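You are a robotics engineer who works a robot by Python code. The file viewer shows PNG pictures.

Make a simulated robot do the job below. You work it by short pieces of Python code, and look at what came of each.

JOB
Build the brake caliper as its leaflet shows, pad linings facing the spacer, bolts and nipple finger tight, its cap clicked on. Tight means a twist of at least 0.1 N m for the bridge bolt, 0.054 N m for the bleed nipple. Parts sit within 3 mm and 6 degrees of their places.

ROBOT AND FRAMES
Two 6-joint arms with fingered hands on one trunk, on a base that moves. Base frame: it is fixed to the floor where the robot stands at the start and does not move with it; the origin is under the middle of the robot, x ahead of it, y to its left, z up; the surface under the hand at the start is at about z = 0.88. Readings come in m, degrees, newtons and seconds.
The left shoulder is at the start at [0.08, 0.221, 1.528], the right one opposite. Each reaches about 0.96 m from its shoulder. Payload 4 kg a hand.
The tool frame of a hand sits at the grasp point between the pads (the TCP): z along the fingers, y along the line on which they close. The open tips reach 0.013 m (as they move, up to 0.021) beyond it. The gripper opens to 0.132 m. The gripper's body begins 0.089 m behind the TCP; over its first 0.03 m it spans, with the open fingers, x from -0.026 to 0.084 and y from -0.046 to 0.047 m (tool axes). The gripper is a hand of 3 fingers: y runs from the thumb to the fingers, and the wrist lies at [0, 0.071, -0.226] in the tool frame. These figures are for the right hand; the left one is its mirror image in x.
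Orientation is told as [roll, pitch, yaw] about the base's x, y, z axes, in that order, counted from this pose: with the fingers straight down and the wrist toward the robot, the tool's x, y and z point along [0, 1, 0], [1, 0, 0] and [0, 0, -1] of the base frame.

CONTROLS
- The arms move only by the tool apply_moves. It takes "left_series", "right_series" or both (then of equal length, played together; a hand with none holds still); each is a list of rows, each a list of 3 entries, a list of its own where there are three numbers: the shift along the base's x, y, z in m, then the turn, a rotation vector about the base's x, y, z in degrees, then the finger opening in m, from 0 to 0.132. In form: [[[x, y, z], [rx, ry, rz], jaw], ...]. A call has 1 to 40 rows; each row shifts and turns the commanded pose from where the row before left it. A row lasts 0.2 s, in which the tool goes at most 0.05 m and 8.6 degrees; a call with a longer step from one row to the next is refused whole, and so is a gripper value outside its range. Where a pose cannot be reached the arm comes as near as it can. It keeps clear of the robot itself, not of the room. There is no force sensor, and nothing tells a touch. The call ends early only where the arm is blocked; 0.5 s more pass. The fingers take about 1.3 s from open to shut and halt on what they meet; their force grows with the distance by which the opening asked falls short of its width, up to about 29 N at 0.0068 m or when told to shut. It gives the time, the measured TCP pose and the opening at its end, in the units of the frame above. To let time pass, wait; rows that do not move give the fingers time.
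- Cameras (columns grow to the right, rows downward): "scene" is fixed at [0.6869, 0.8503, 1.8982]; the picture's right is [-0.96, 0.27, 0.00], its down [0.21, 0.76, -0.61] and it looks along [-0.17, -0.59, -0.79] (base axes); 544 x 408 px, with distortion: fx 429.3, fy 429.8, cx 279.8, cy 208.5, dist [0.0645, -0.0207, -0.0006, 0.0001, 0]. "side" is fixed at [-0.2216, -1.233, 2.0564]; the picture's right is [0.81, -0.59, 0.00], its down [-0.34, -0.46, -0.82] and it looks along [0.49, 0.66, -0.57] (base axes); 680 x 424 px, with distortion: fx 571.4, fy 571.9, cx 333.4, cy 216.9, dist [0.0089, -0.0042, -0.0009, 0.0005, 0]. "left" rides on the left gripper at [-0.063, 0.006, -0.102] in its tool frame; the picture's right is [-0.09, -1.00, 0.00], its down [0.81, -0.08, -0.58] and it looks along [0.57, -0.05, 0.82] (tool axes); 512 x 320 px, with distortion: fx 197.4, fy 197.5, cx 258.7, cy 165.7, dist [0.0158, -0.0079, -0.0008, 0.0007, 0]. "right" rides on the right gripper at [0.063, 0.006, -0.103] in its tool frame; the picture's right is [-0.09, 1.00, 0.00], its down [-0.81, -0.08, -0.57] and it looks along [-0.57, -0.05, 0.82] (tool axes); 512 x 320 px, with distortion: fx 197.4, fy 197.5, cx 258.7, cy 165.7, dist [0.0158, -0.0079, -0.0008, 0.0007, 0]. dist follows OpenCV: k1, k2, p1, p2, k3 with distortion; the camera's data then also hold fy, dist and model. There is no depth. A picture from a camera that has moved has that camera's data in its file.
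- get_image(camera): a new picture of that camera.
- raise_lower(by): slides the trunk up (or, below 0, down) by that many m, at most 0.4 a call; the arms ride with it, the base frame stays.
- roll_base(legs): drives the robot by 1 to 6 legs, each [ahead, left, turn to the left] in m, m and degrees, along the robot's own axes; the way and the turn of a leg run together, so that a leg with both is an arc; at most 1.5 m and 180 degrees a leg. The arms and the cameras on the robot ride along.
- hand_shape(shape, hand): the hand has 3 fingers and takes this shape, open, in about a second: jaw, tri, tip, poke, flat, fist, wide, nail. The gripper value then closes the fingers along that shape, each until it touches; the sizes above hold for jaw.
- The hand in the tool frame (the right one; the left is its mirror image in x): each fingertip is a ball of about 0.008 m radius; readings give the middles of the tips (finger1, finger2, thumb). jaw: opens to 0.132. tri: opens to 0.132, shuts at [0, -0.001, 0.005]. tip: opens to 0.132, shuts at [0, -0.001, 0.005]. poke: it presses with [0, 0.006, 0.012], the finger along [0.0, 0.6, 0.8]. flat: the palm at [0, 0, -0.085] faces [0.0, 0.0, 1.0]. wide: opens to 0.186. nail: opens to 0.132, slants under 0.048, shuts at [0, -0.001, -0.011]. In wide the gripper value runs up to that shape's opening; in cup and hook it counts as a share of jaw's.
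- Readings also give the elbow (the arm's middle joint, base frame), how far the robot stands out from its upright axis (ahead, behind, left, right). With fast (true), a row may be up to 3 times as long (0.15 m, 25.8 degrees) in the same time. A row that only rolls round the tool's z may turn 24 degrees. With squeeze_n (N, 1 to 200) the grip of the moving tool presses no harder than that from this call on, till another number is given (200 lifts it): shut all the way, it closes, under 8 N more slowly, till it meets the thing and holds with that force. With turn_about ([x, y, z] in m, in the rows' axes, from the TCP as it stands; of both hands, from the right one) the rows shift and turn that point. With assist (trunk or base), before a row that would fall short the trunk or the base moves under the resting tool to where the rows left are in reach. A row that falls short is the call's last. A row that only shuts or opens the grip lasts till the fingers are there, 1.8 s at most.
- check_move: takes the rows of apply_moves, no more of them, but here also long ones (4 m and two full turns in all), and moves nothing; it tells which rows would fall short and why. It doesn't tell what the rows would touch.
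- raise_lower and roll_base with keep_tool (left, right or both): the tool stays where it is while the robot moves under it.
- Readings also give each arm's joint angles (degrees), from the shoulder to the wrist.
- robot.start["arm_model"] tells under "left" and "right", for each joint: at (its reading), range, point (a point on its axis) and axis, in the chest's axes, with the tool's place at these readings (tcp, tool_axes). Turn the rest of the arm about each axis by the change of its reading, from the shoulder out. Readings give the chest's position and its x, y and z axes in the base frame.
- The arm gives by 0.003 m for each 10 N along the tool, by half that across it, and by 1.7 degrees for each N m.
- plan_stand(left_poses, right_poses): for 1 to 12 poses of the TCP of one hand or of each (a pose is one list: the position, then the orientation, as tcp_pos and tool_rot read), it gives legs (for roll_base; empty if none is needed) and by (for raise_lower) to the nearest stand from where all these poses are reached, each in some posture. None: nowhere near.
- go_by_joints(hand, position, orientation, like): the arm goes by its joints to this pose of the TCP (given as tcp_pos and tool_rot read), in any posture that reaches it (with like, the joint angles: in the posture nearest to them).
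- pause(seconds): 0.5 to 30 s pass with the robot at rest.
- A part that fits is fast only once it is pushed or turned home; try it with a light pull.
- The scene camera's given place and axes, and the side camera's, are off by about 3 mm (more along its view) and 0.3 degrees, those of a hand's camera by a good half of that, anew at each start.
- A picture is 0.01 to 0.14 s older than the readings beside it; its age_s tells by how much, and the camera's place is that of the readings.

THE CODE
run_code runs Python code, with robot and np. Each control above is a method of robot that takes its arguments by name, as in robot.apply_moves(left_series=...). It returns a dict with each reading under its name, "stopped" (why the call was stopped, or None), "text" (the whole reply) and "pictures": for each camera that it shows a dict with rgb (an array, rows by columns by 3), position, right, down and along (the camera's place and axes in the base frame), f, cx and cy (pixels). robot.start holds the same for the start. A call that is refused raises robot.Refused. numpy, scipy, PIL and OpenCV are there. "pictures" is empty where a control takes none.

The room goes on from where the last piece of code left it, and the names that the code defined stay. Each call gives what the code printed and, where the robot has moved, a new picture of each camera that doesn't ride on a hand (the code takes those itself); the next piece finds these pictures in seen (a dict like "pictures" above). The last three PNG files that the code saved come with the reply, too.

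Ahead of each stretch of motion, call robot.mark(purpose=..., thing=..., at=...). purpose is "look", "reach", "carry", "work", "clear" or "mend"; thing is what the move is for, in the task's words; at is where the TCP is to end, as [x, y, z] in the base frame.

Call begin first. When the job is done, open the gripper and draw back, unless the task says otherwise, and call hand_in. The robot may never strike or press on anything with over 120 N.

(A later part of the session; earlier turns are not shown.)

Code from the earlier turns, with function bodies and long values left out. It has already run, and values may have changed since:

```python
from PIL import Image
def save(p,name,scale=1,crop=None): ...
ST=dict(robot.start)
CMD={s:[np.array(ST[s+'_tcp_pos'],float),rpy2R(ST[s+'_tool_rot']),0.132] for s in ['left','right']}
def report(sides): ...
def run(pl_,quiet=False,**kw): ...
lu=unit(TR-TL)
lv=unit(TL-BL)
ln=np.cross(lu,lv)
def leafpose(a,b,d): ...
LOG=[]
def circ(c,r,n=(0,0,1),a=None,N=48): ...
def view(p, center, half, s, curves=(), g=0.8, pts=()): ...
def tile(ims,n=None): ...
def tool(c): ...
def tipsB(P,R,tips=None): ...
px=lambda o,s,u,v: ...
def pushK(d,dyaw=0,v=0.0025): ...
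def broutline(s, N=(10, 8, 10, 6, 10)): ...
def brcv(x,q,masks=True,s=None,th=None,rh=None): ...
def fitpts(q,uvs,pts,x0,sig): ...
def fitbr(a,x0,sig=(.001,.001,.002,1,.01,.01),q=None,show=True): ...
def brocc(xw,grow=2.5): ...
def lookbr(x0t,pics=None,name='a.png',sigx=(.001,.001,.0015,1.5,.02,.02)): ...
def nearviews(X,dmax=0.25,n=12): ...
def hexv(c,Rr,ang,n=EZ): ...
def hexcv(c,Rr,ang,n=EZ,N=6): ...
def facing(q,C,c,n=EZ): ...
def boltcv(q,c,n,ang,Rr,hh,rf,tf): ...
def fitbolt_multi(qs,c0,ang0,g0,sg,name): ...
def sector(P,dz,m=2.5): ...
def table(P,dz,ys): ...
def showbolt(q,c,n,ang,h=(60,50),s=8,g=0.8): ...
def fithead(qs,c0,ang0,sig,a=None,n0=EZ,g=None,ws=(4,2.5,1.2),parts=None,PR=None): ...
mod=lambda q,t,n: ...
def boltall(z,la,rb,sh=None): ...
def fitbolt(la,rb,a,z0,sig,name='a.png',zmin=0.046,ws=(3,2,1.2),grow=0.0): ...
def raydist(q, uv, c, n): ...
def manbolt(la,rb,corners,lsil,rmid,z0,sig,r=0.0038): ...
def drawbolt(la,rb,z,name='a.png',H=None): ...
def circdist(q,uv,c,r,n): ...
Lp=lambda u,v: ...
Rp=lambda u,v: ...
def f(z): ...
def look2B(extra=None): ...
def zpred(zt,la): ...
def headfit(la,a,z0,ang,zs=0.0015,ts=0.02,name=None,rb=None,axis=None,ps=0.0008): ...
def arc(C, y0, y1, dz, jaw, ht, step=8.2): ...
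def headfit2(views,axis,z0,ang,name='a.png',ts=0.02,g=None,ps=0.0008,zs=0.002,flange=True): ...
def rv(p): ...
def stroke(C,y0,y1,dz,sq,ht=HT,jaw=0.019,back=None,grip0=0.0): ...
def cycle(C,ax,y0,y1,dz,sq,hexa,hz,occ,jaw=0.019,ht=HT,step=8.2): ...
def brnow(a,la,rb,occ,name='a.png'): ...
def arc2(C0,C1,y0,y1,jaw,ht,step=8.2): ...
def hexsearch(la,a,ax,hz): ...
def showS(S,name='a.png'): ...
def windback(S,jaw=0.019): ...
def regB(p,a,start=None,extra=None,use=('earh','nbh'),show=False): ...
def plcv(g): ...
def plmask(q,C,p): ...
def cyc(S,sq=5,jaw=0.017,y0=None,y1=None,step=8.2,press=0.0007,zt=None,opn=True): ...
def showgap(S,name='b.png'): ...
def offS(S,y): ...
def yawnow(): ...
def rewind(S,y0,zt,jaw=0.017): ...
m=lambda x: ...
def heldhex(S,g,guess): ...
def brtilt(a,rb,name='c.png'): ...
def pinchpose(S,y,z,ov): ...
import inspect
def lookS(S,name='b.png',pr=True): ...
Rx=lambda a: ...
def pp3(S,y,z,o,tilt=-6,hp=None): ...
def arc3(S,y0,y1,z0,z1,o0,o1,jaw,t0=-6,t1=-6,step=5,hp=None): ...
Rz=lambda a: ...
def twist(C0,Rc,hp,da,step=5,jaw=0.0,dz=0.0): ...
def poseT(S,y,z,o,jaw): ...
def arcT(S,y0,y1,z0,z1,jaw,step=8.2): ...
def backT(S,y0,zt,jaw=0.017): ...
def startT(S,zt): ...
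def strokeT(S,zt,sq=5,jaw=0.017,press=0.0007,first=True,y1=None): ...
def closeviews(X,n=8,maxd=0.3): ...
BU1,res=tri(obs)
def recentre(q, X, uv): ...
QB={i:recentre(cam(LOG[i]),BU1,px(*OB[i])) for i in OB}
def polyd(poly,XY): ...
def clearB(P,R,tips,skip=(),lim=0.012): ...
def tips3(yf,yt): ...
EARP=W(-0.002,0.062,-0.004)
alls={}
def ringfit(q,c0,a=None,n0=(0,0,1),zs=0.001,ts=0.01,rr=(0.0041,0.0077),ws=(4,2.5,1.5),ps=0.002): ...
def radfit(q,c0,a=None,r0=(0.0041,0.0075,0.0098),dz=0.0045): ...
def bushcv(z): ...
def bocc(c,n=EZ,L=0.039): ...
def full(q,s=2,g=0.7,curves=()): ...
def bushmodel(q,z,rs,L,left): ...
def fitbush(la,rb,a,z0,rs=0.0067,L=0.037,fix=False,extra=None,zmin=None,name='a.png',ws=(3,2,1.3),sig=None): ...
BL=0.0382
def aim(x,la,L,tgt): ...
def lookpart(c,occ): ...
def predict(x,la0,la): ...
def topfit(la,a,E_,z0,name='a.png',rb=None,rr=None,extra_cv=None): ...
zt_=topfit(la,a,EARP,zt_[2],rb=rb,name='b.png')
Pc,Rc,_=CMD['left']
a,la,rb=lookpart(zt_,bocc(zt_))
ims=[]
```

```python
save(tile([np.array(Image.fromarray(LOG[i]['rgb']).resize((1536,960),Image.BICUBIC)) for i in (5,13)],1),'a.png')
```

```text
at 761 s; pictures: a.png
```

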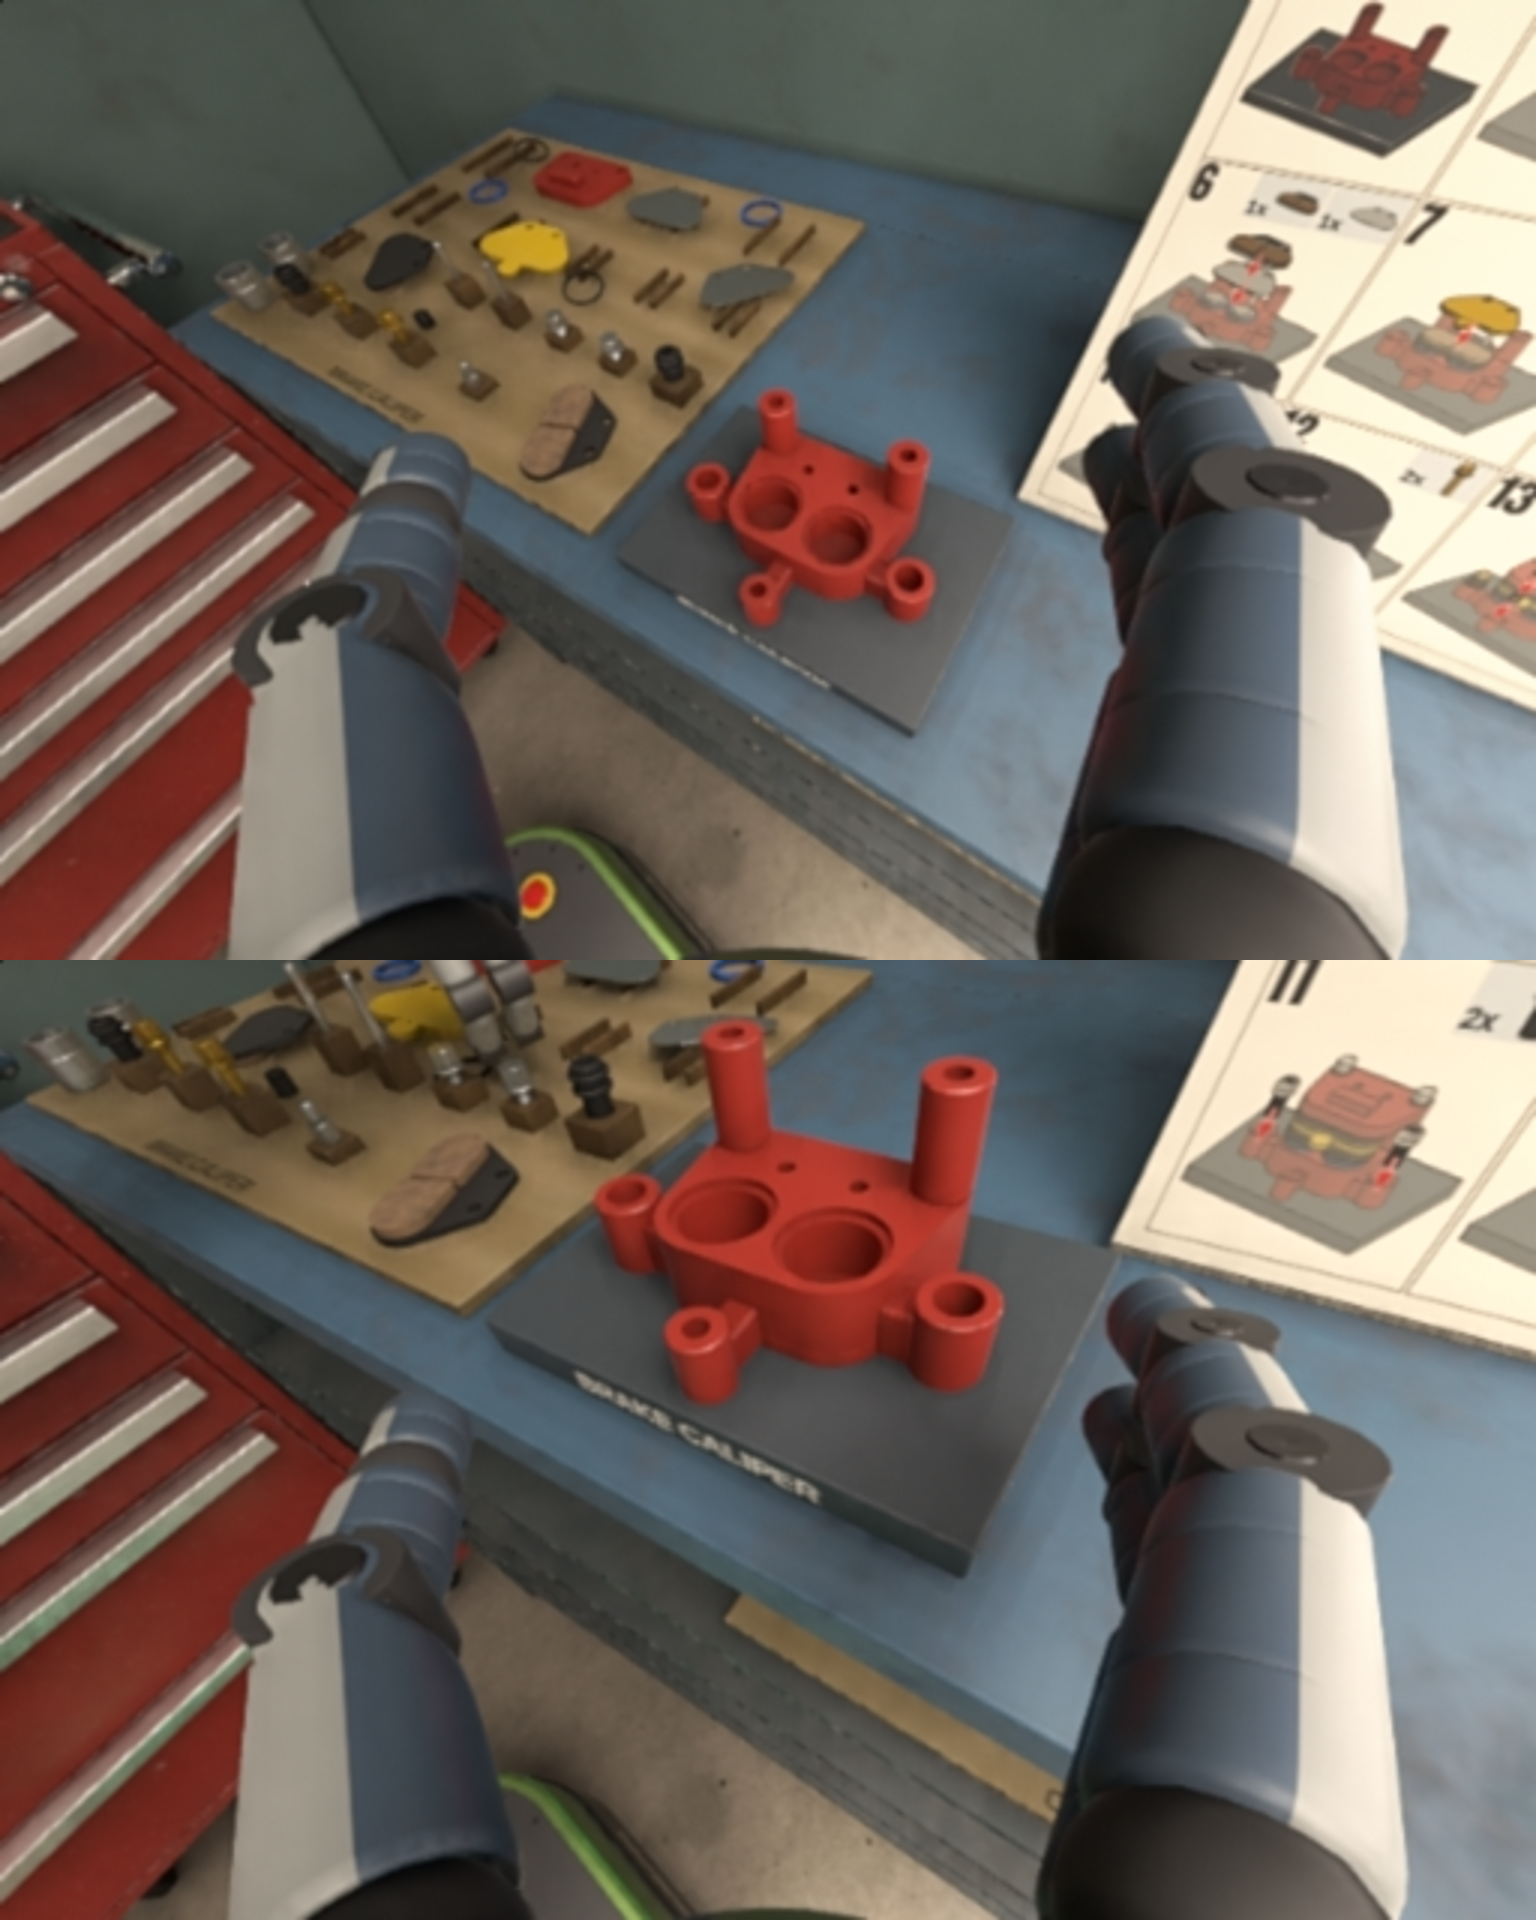

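```python
save(tile([np.array(Image.fromarray(LOG[i]['rgb']).resize((1536,960),Image.BICUBIC)) for i in (0,1)],1),'a.png')
```

```text
at 761 s; pictures: a.png
```

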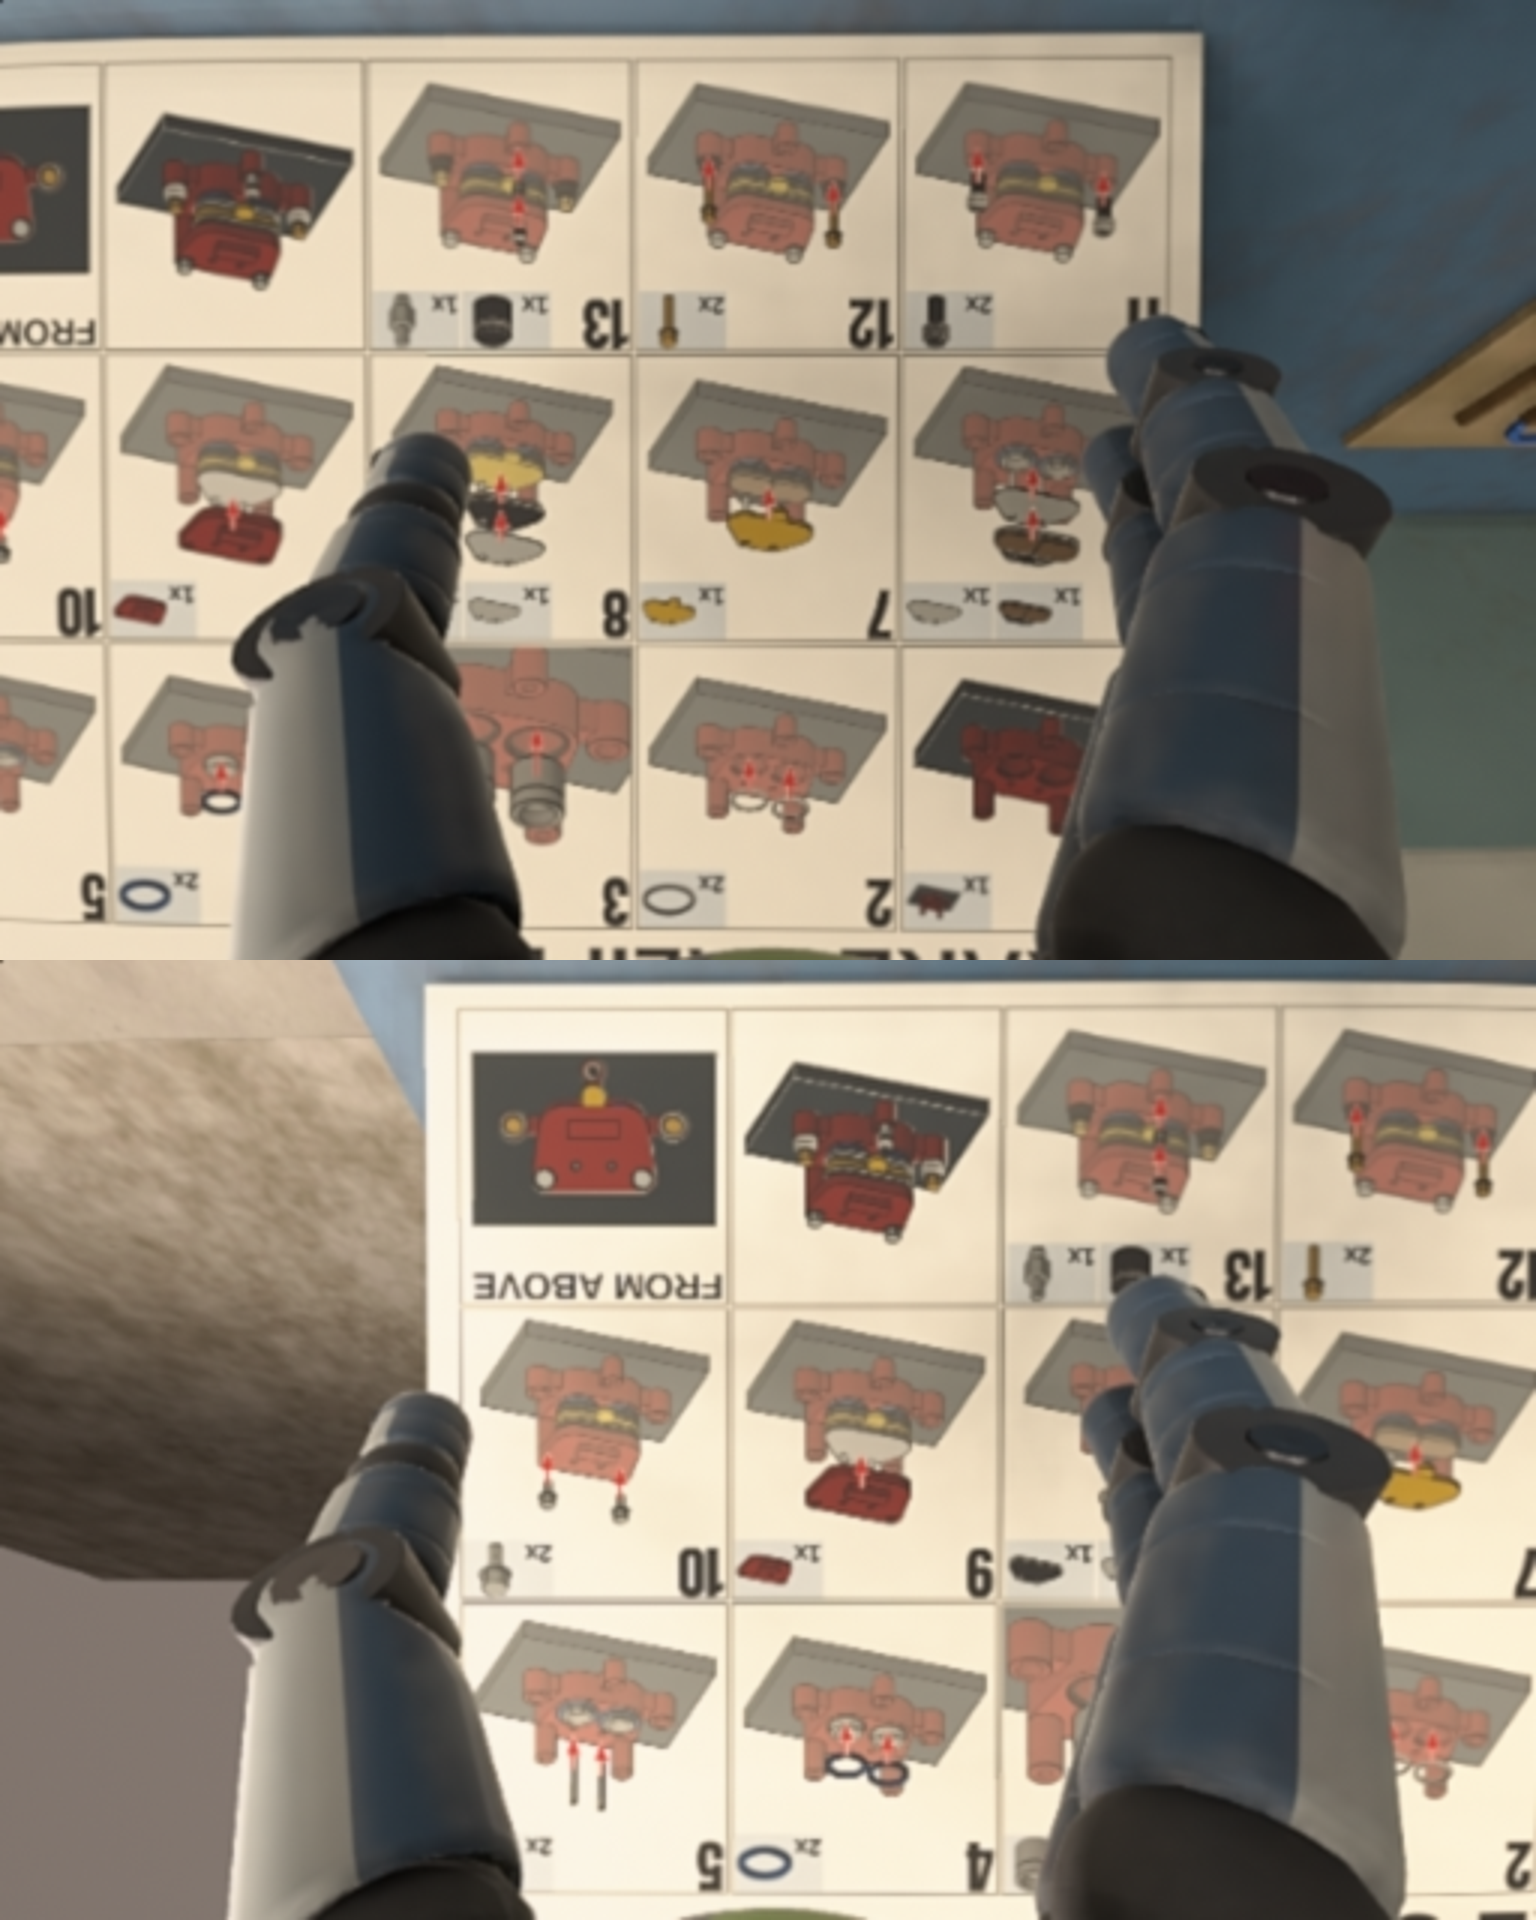

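```python
BUL=0.0382
Pc,Rc,_=CMD['left']; P,R=tool(la)
OFE=np.array([0.001,0.0007,-0.0017]); HC=np.array([0,0.0036,0.0045])
def cup(E_,ztip,R,o): return np.r_[E_[:2],0.9296+ztip]-R@HC+o
print((cup(EARP,0.0175,Rc,OFE)-Pc)*1e3)
run({'left':[[Pc-[0,0,0.0052],Rc,0.0],[Pc-[0,0,0.0052],Rc,0.019]]},quiet=True)
run({'left':[[cup(EARP,0.012,Rc,OFE),Rc,0.019],[cup(EARP,0.018,Rc,OFE),Rc,0.019],[cup(EARP,0.018,Rc,OFE),Rc,0.003]]},quiet=True,squeeze_n=29)
a,la,rb=lookpart(zt_,bocc(zt_)); z2=topfit(la,a,EARP,zt_[2],rb=rb); print(ST['left_fingertips'])
```

```text
[ 0.7965 -0.9224  6.0354]
top [-2.1 62.   7.2] tips [[-5.9, 74.9, 18.0], [-4.3, 50.3, 18.0], [10.4, 63.4, 19.2]] cmd-vis [ 0.5  0.1 -1.9] t 763.7
[[-0.0126, 0.0069, 0.0051], [0.012, 0.0075, 0.0049], [0.0003, -0.0082, 0.0026]]
at 764 s; pictures: scene, side, a.png
```

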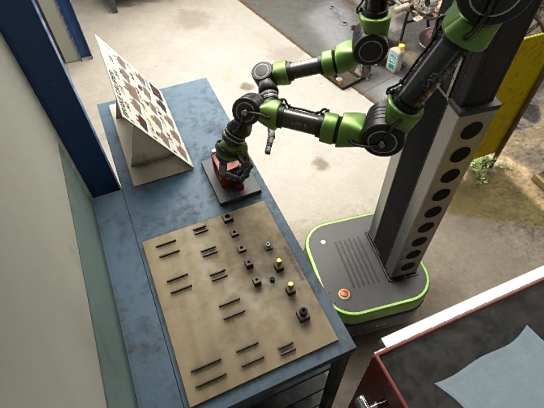

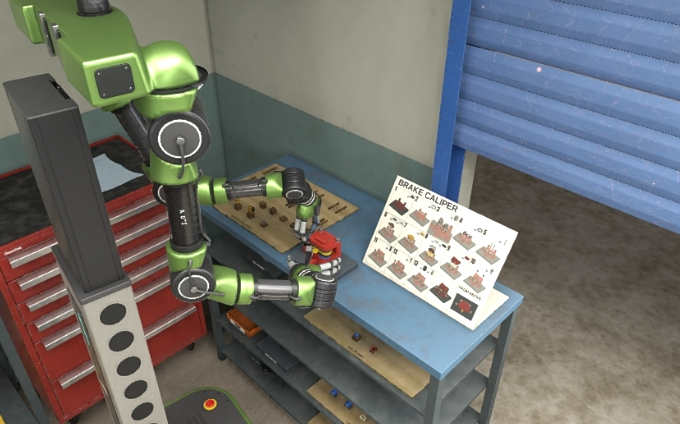

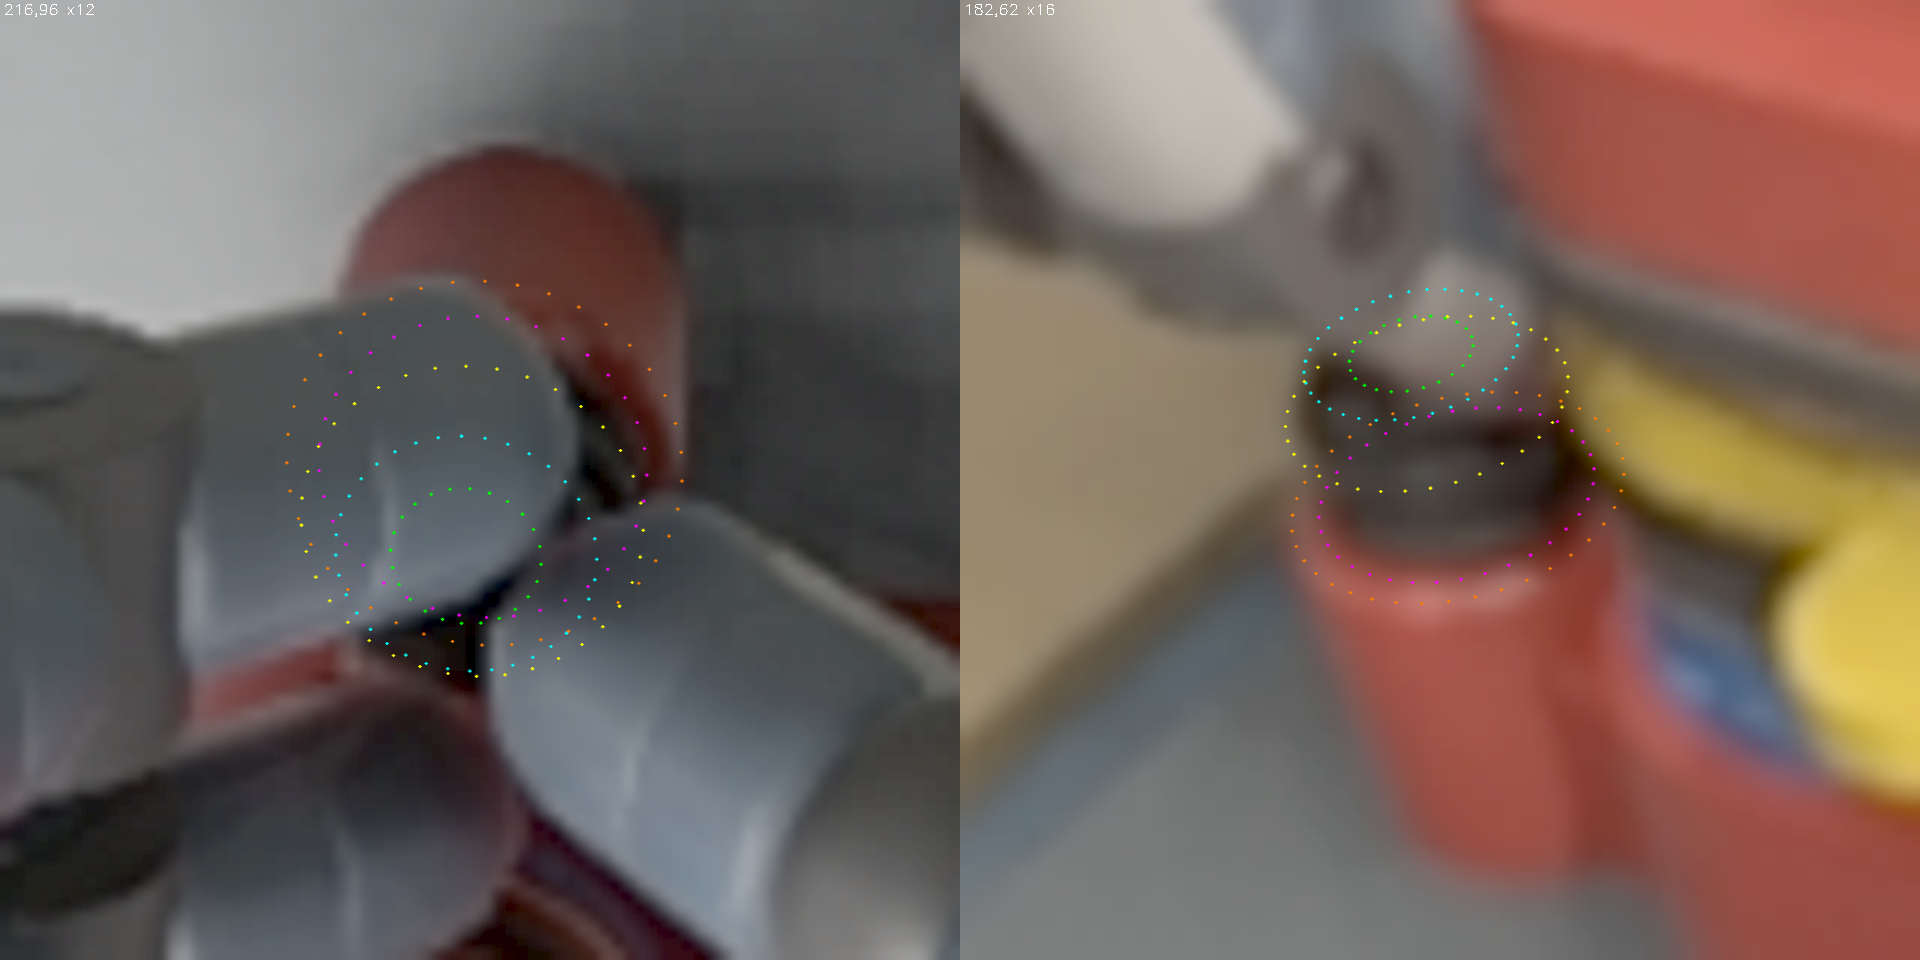

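```python
Pc,Rc,_=CMD['left']
run({'left':[[Pc-[0,0,d_],Rc,0.003] for d_ in (0.003,0.0065,0.0095,0.012,0.0135)]},quiet=True)
a,la,rb=lookpart(zt_,bocc(zt_)); z2=topfit(la,a,EARP,zt_[2],rb=rb); print(ST['left_fingertips']); report(['left'])
```

```text
top [-2.  62.  10.6] tips [[-9.4, 73.8, 16.1], [-6.2, 49.5, 18.2], [12.0, 63.2, 14.8]] cmd-vis [  2.    1.  -13.1] t 765.3
[[-0.0125, 0.0088, 0.0047], [0.012, 0.008, 0.0026], [0.0, -0.0116, 0.0045]]
left pos [ 0.5806 -0.002   0.95  ] rot [0.0, -4.3, -166.5] err mm [-1.1 -1.  13.4] deg [-0.6 -0.1 -0.5] open 0.0042 q [-31.1, 11.6, 0.0, 81.3, -26.2, -68.2, -131.0] t 765.3
at 765 s; pictures: scene, side, a.png
```

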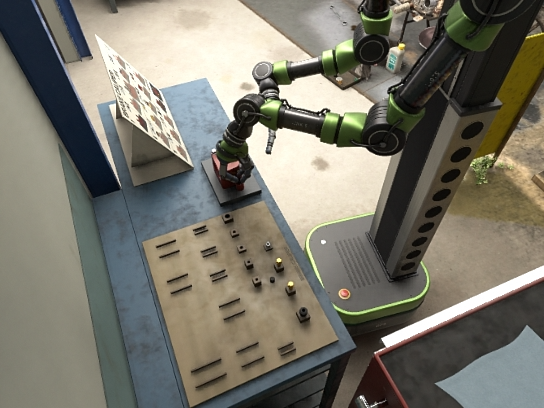

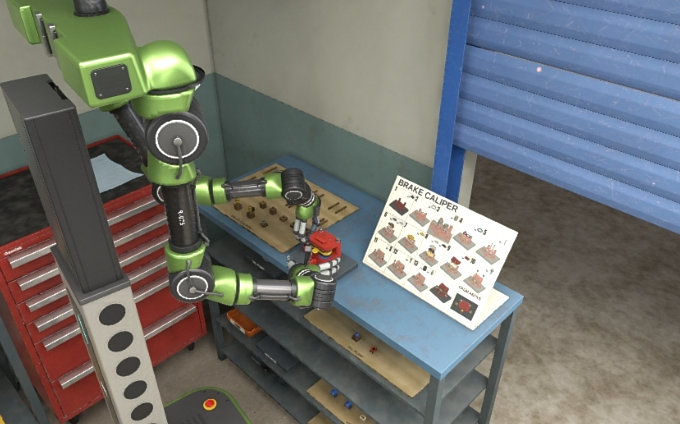

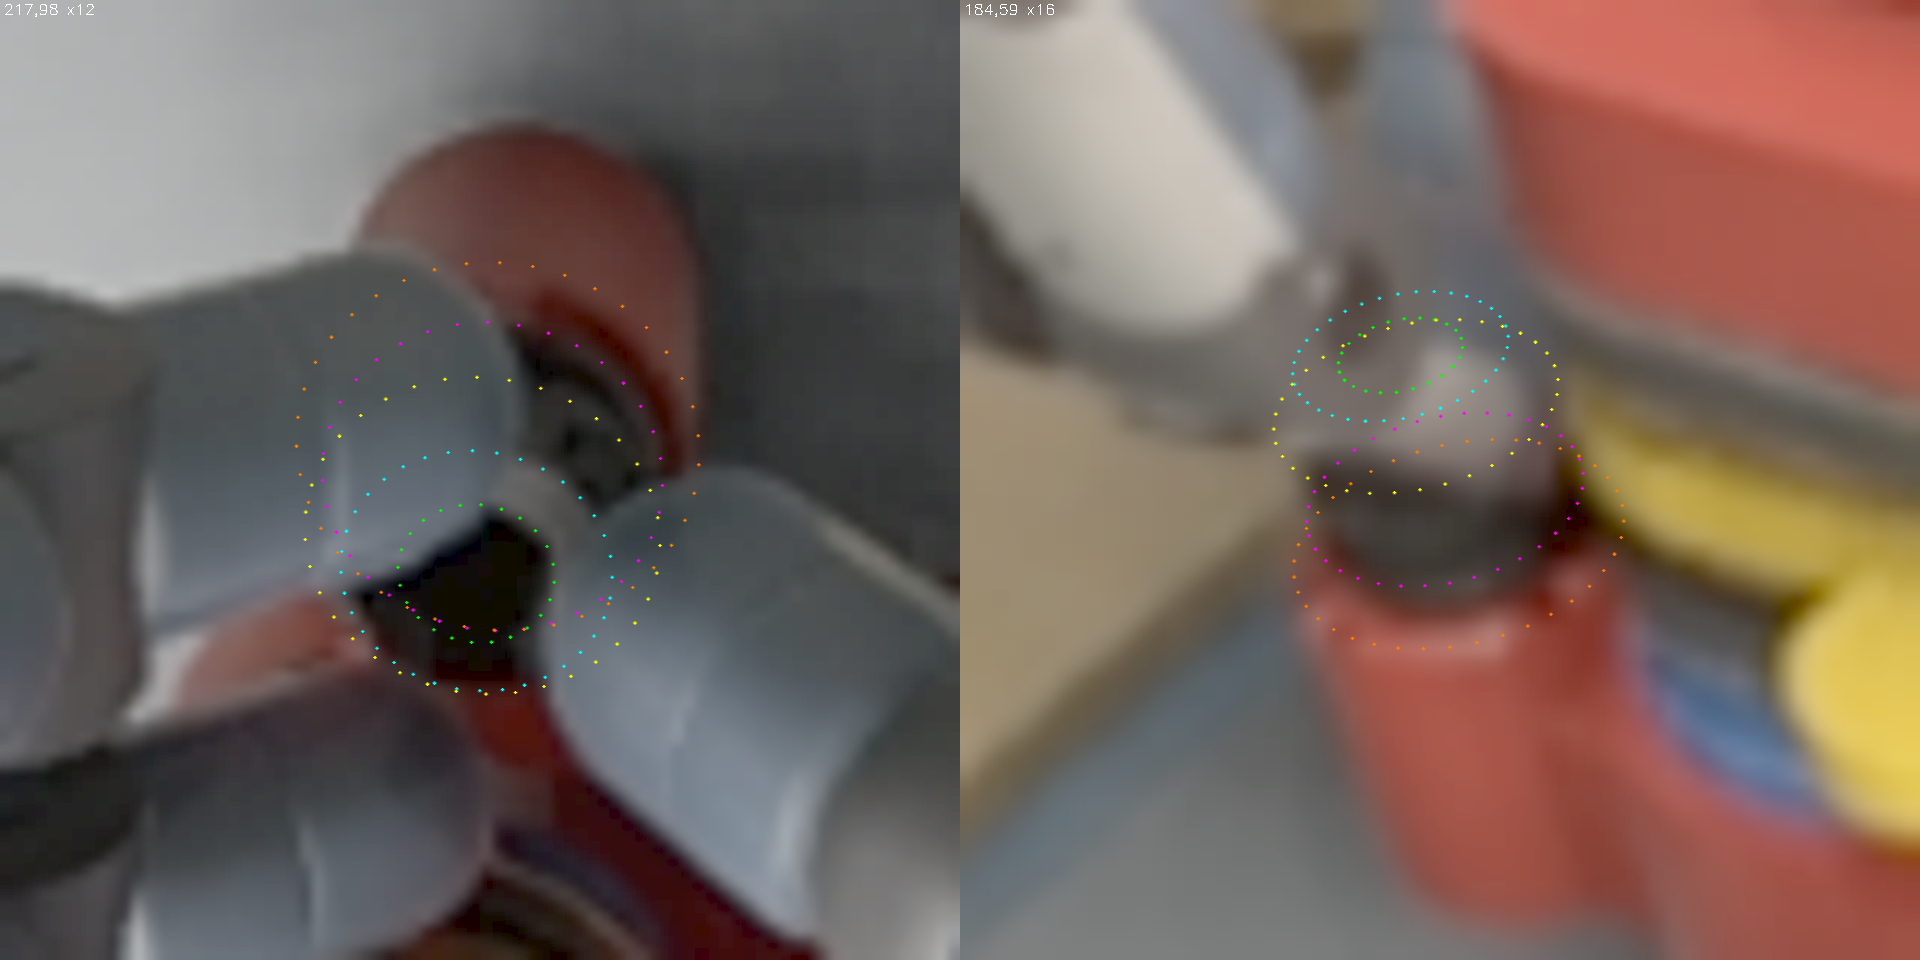

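```python
Pc,Rc,_=CMD['left']; HC2=np.array([0,0.003,0.0045])
pz=lambda z: cup(EARP,z,Rc,OFE)
run({'left':[[Pc+[0,0,0.006],Rc,0.003],[pz(0.017),Rc,0.003],[pz(0.017),Rc,0.021],[pz(0.012),Rc,0.021],[pz(0.0072),Rc,0.021]]},quiet=True)
a,la,rb=lookpart(zt_,bocc(zt_)); z1=topfit(la,a,EARP,zt_[2],rb=rb,name='b.png')
run({'left':[[pz(0.0072),Rc,0.0],[pz(0.009),Rc,0.0],[pz(0.0108),Rc,0.0]]},quiet=True,squeeze_n=3)
a,la,rb=lookpart(zt_,bocc(zt_)); z2=topfit(la,a,EARP,zt_[2]+0.001,rb=rb); print(ST['left_fingertips'])
```

```text
top [-1.9 61.9  9. ] tips [[-18.8, 72.2, 7.1], [-17.1, 49.0, 7.2], [21.0, 64.1, 6.0]] cmd-vis [ 0.9  1.  -1.2] t 767.2
top [-1.2 61.9  9.1] tips [[-11.1, 73.3, 10.5], [-10.3, 49.6, 10.5], [14.1, 63.5, 9.6]] cmd-vis [ 1.   0.3 -0.9] t 768.9
[[-0.0117, 0.0118, 0.0047], [0.0119, 0.0131, 0.0046], [0.0003, -0.0124, 0.0037]]
at 769 s; pictures: scene, side, b.png, a.png
```

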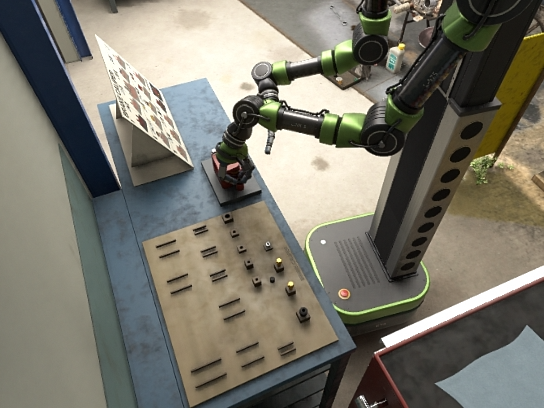

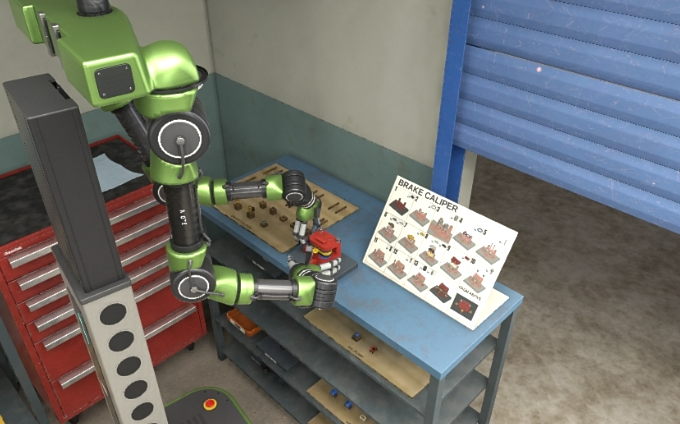

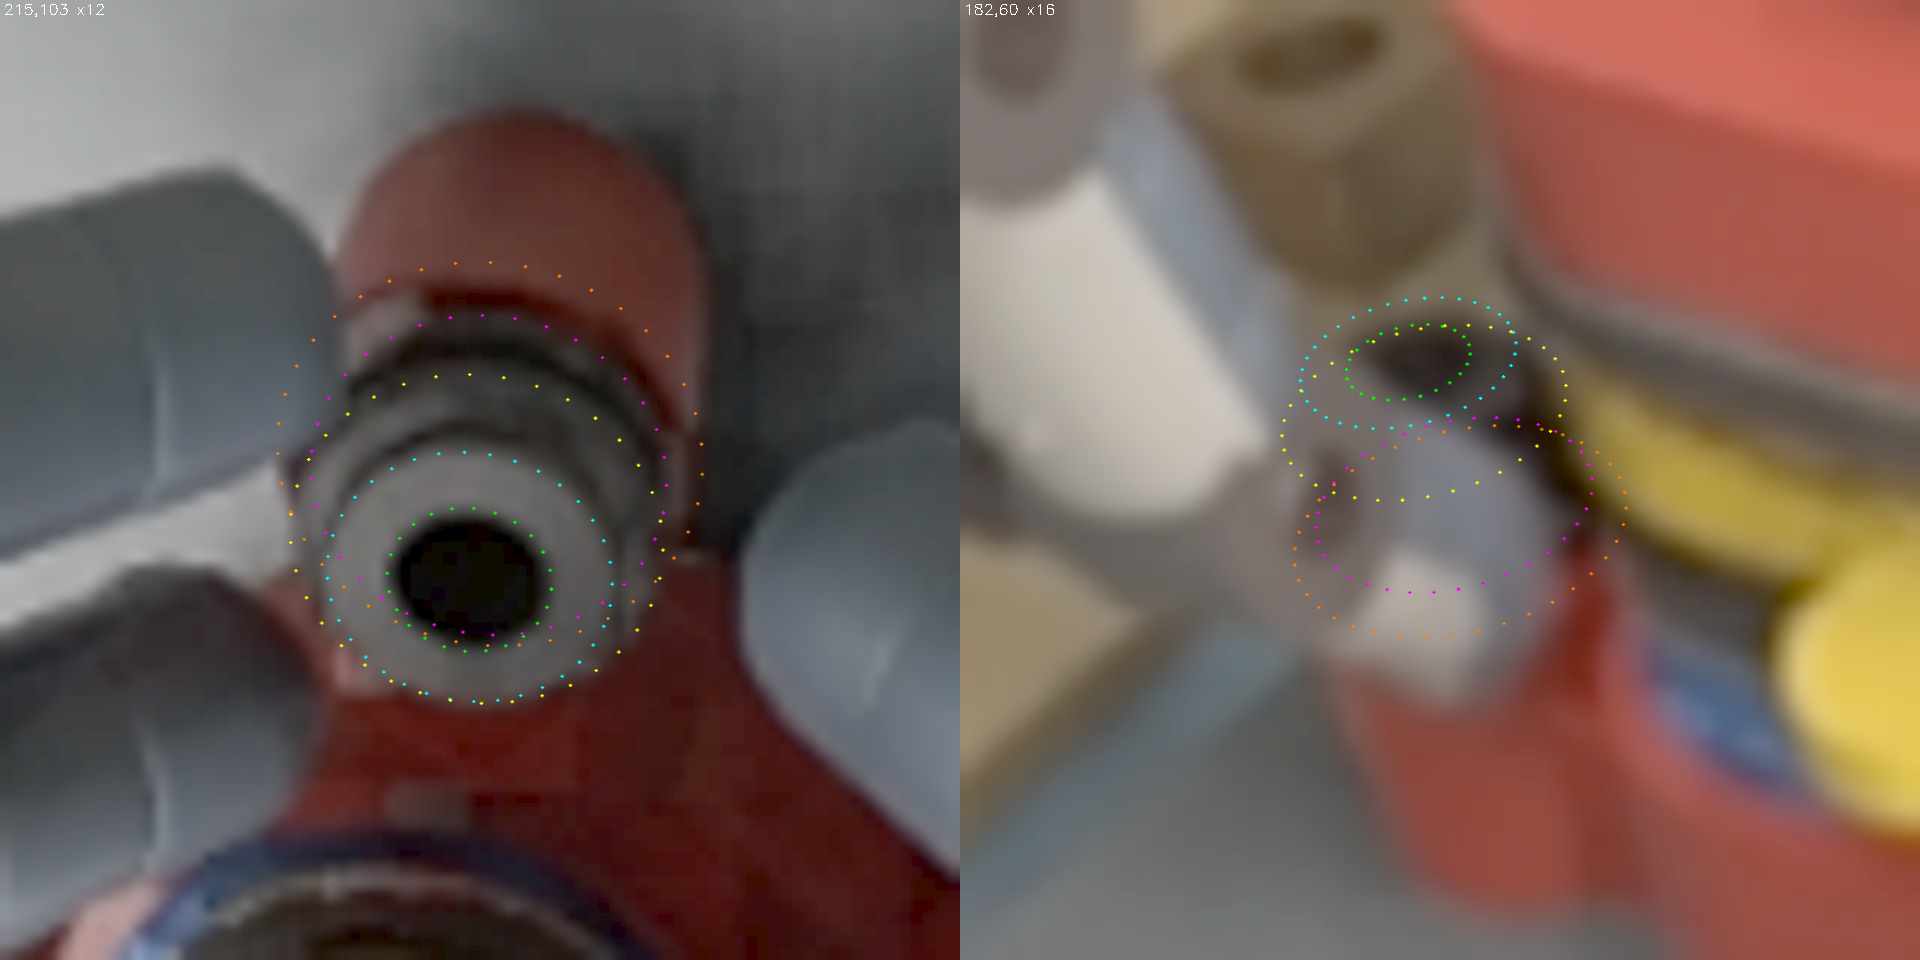

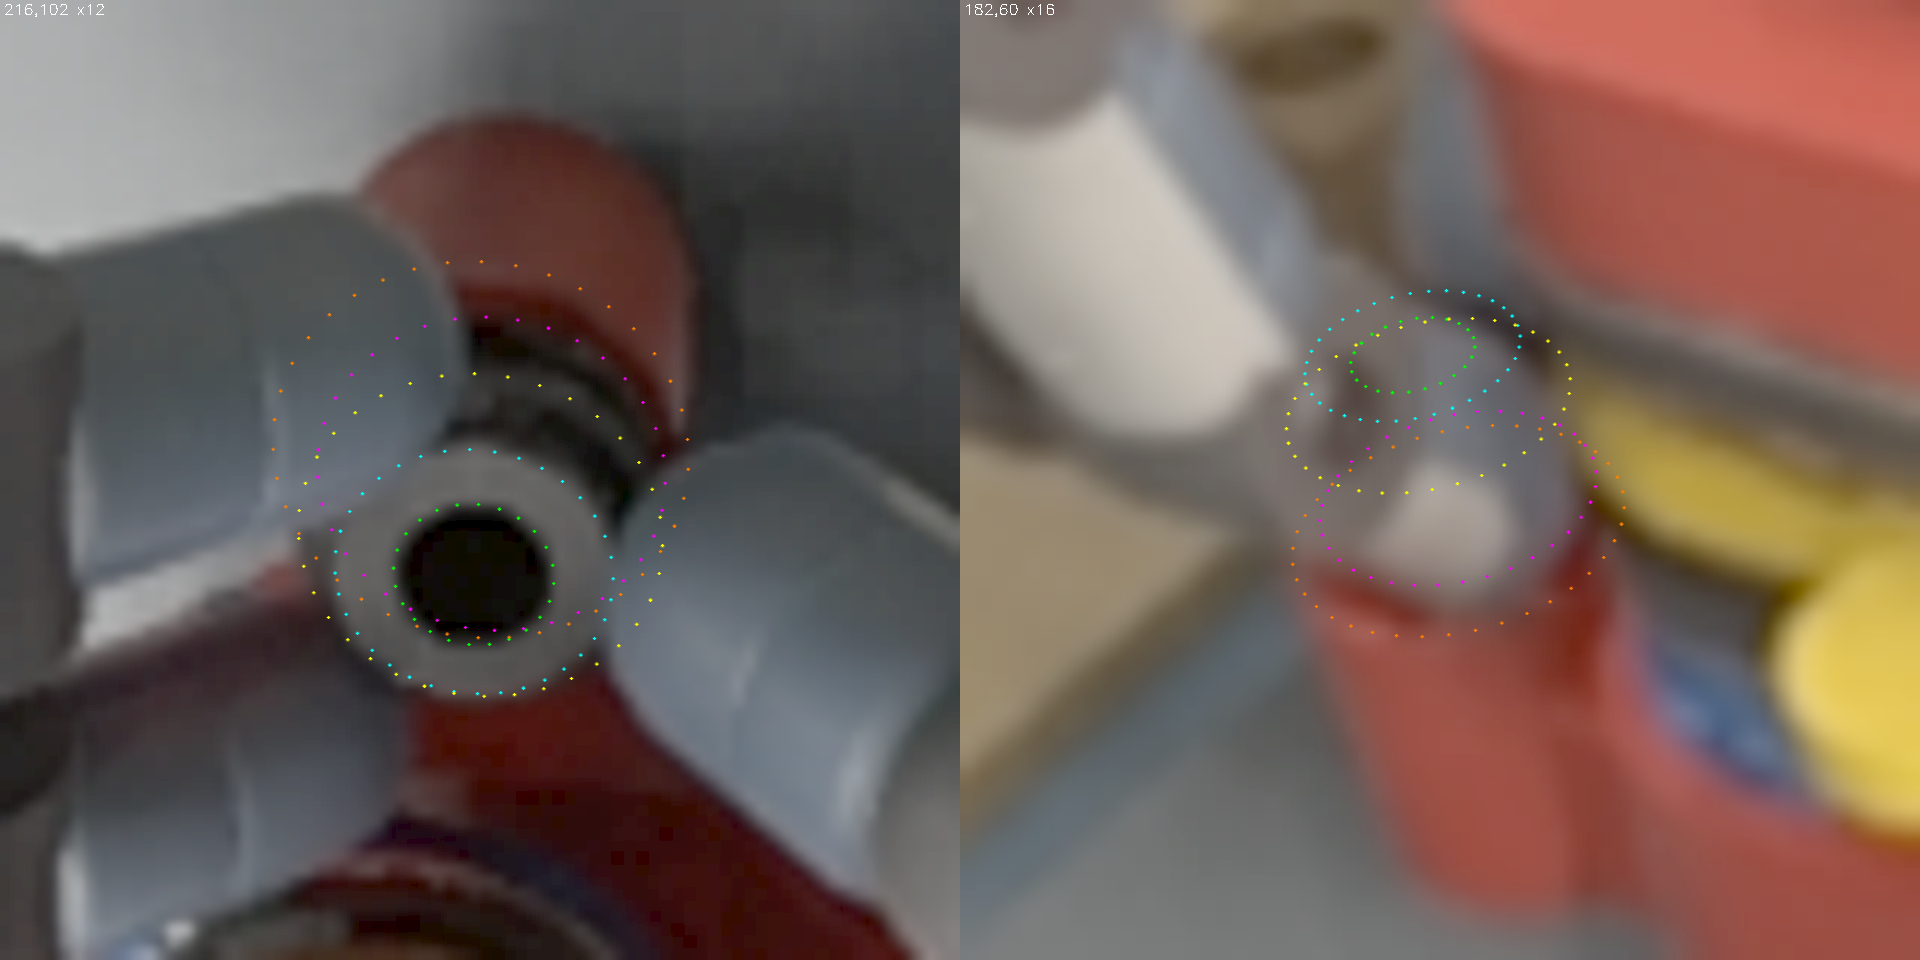

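```python
o_=np.array([0.0006,0.0005,-0.0012]); pz=lambda z: cup(EARP,z,Rc,o_)
run({'left':[[CMD['left'][0],Rc,0.019],[pz(0.0055),Rc,0.019]]},quiet=True)
run({'left':[[pz(0.0055),Rc,0.0]]},quiet=True,squeeze_n=5)
a,la,rb=lookpart(zt_,bocc(zt_)); z1=topfit(la,a,EARP,zt_[2],rb=rb,name='b.png'); print(ST['left_fingertips'])
run({'left':[[pz(0.0075),Rc,0.0],[pz(0.0095),Rc,0.0]]},quiet=True)
a,la,rb=lookpart(zt_,bocc(zt_)); z2=topfit(la,a,EARP,zt_[2]+0.0015,rb=rb); print(ST['left_fingertips'])
```

```text
top [-2.6 62.   9.3] tips [[-12.0, 74.2, 5.9], [-11.7, 49.7, 4.9], [12.5, 63.4, 5.1]] cmd-vis [ 1.7  0.5 -0.9] t 771.6
[[-0.0128, 0.0114, 0.0044], [0.0117, 0.0132, 0.0054], [0.0002, -0.012, 0.0034]]
top [-1.3 61.9  8.1] tips [[-9.7, 73.8, 10.7], [-7.9, 49.9, 10.2], [11.9, 63.8, 11.1]] cmd-vis [ 1.   0.4 -2. ] t 772.6
[[-0.0122, 0.0099, 0.0046], [0.0118, 0.0102, 0.0049], [-0.0003, -0.0106, 0.0026]]
at 773 s; pictures: scene, side, b.png, a.png
```

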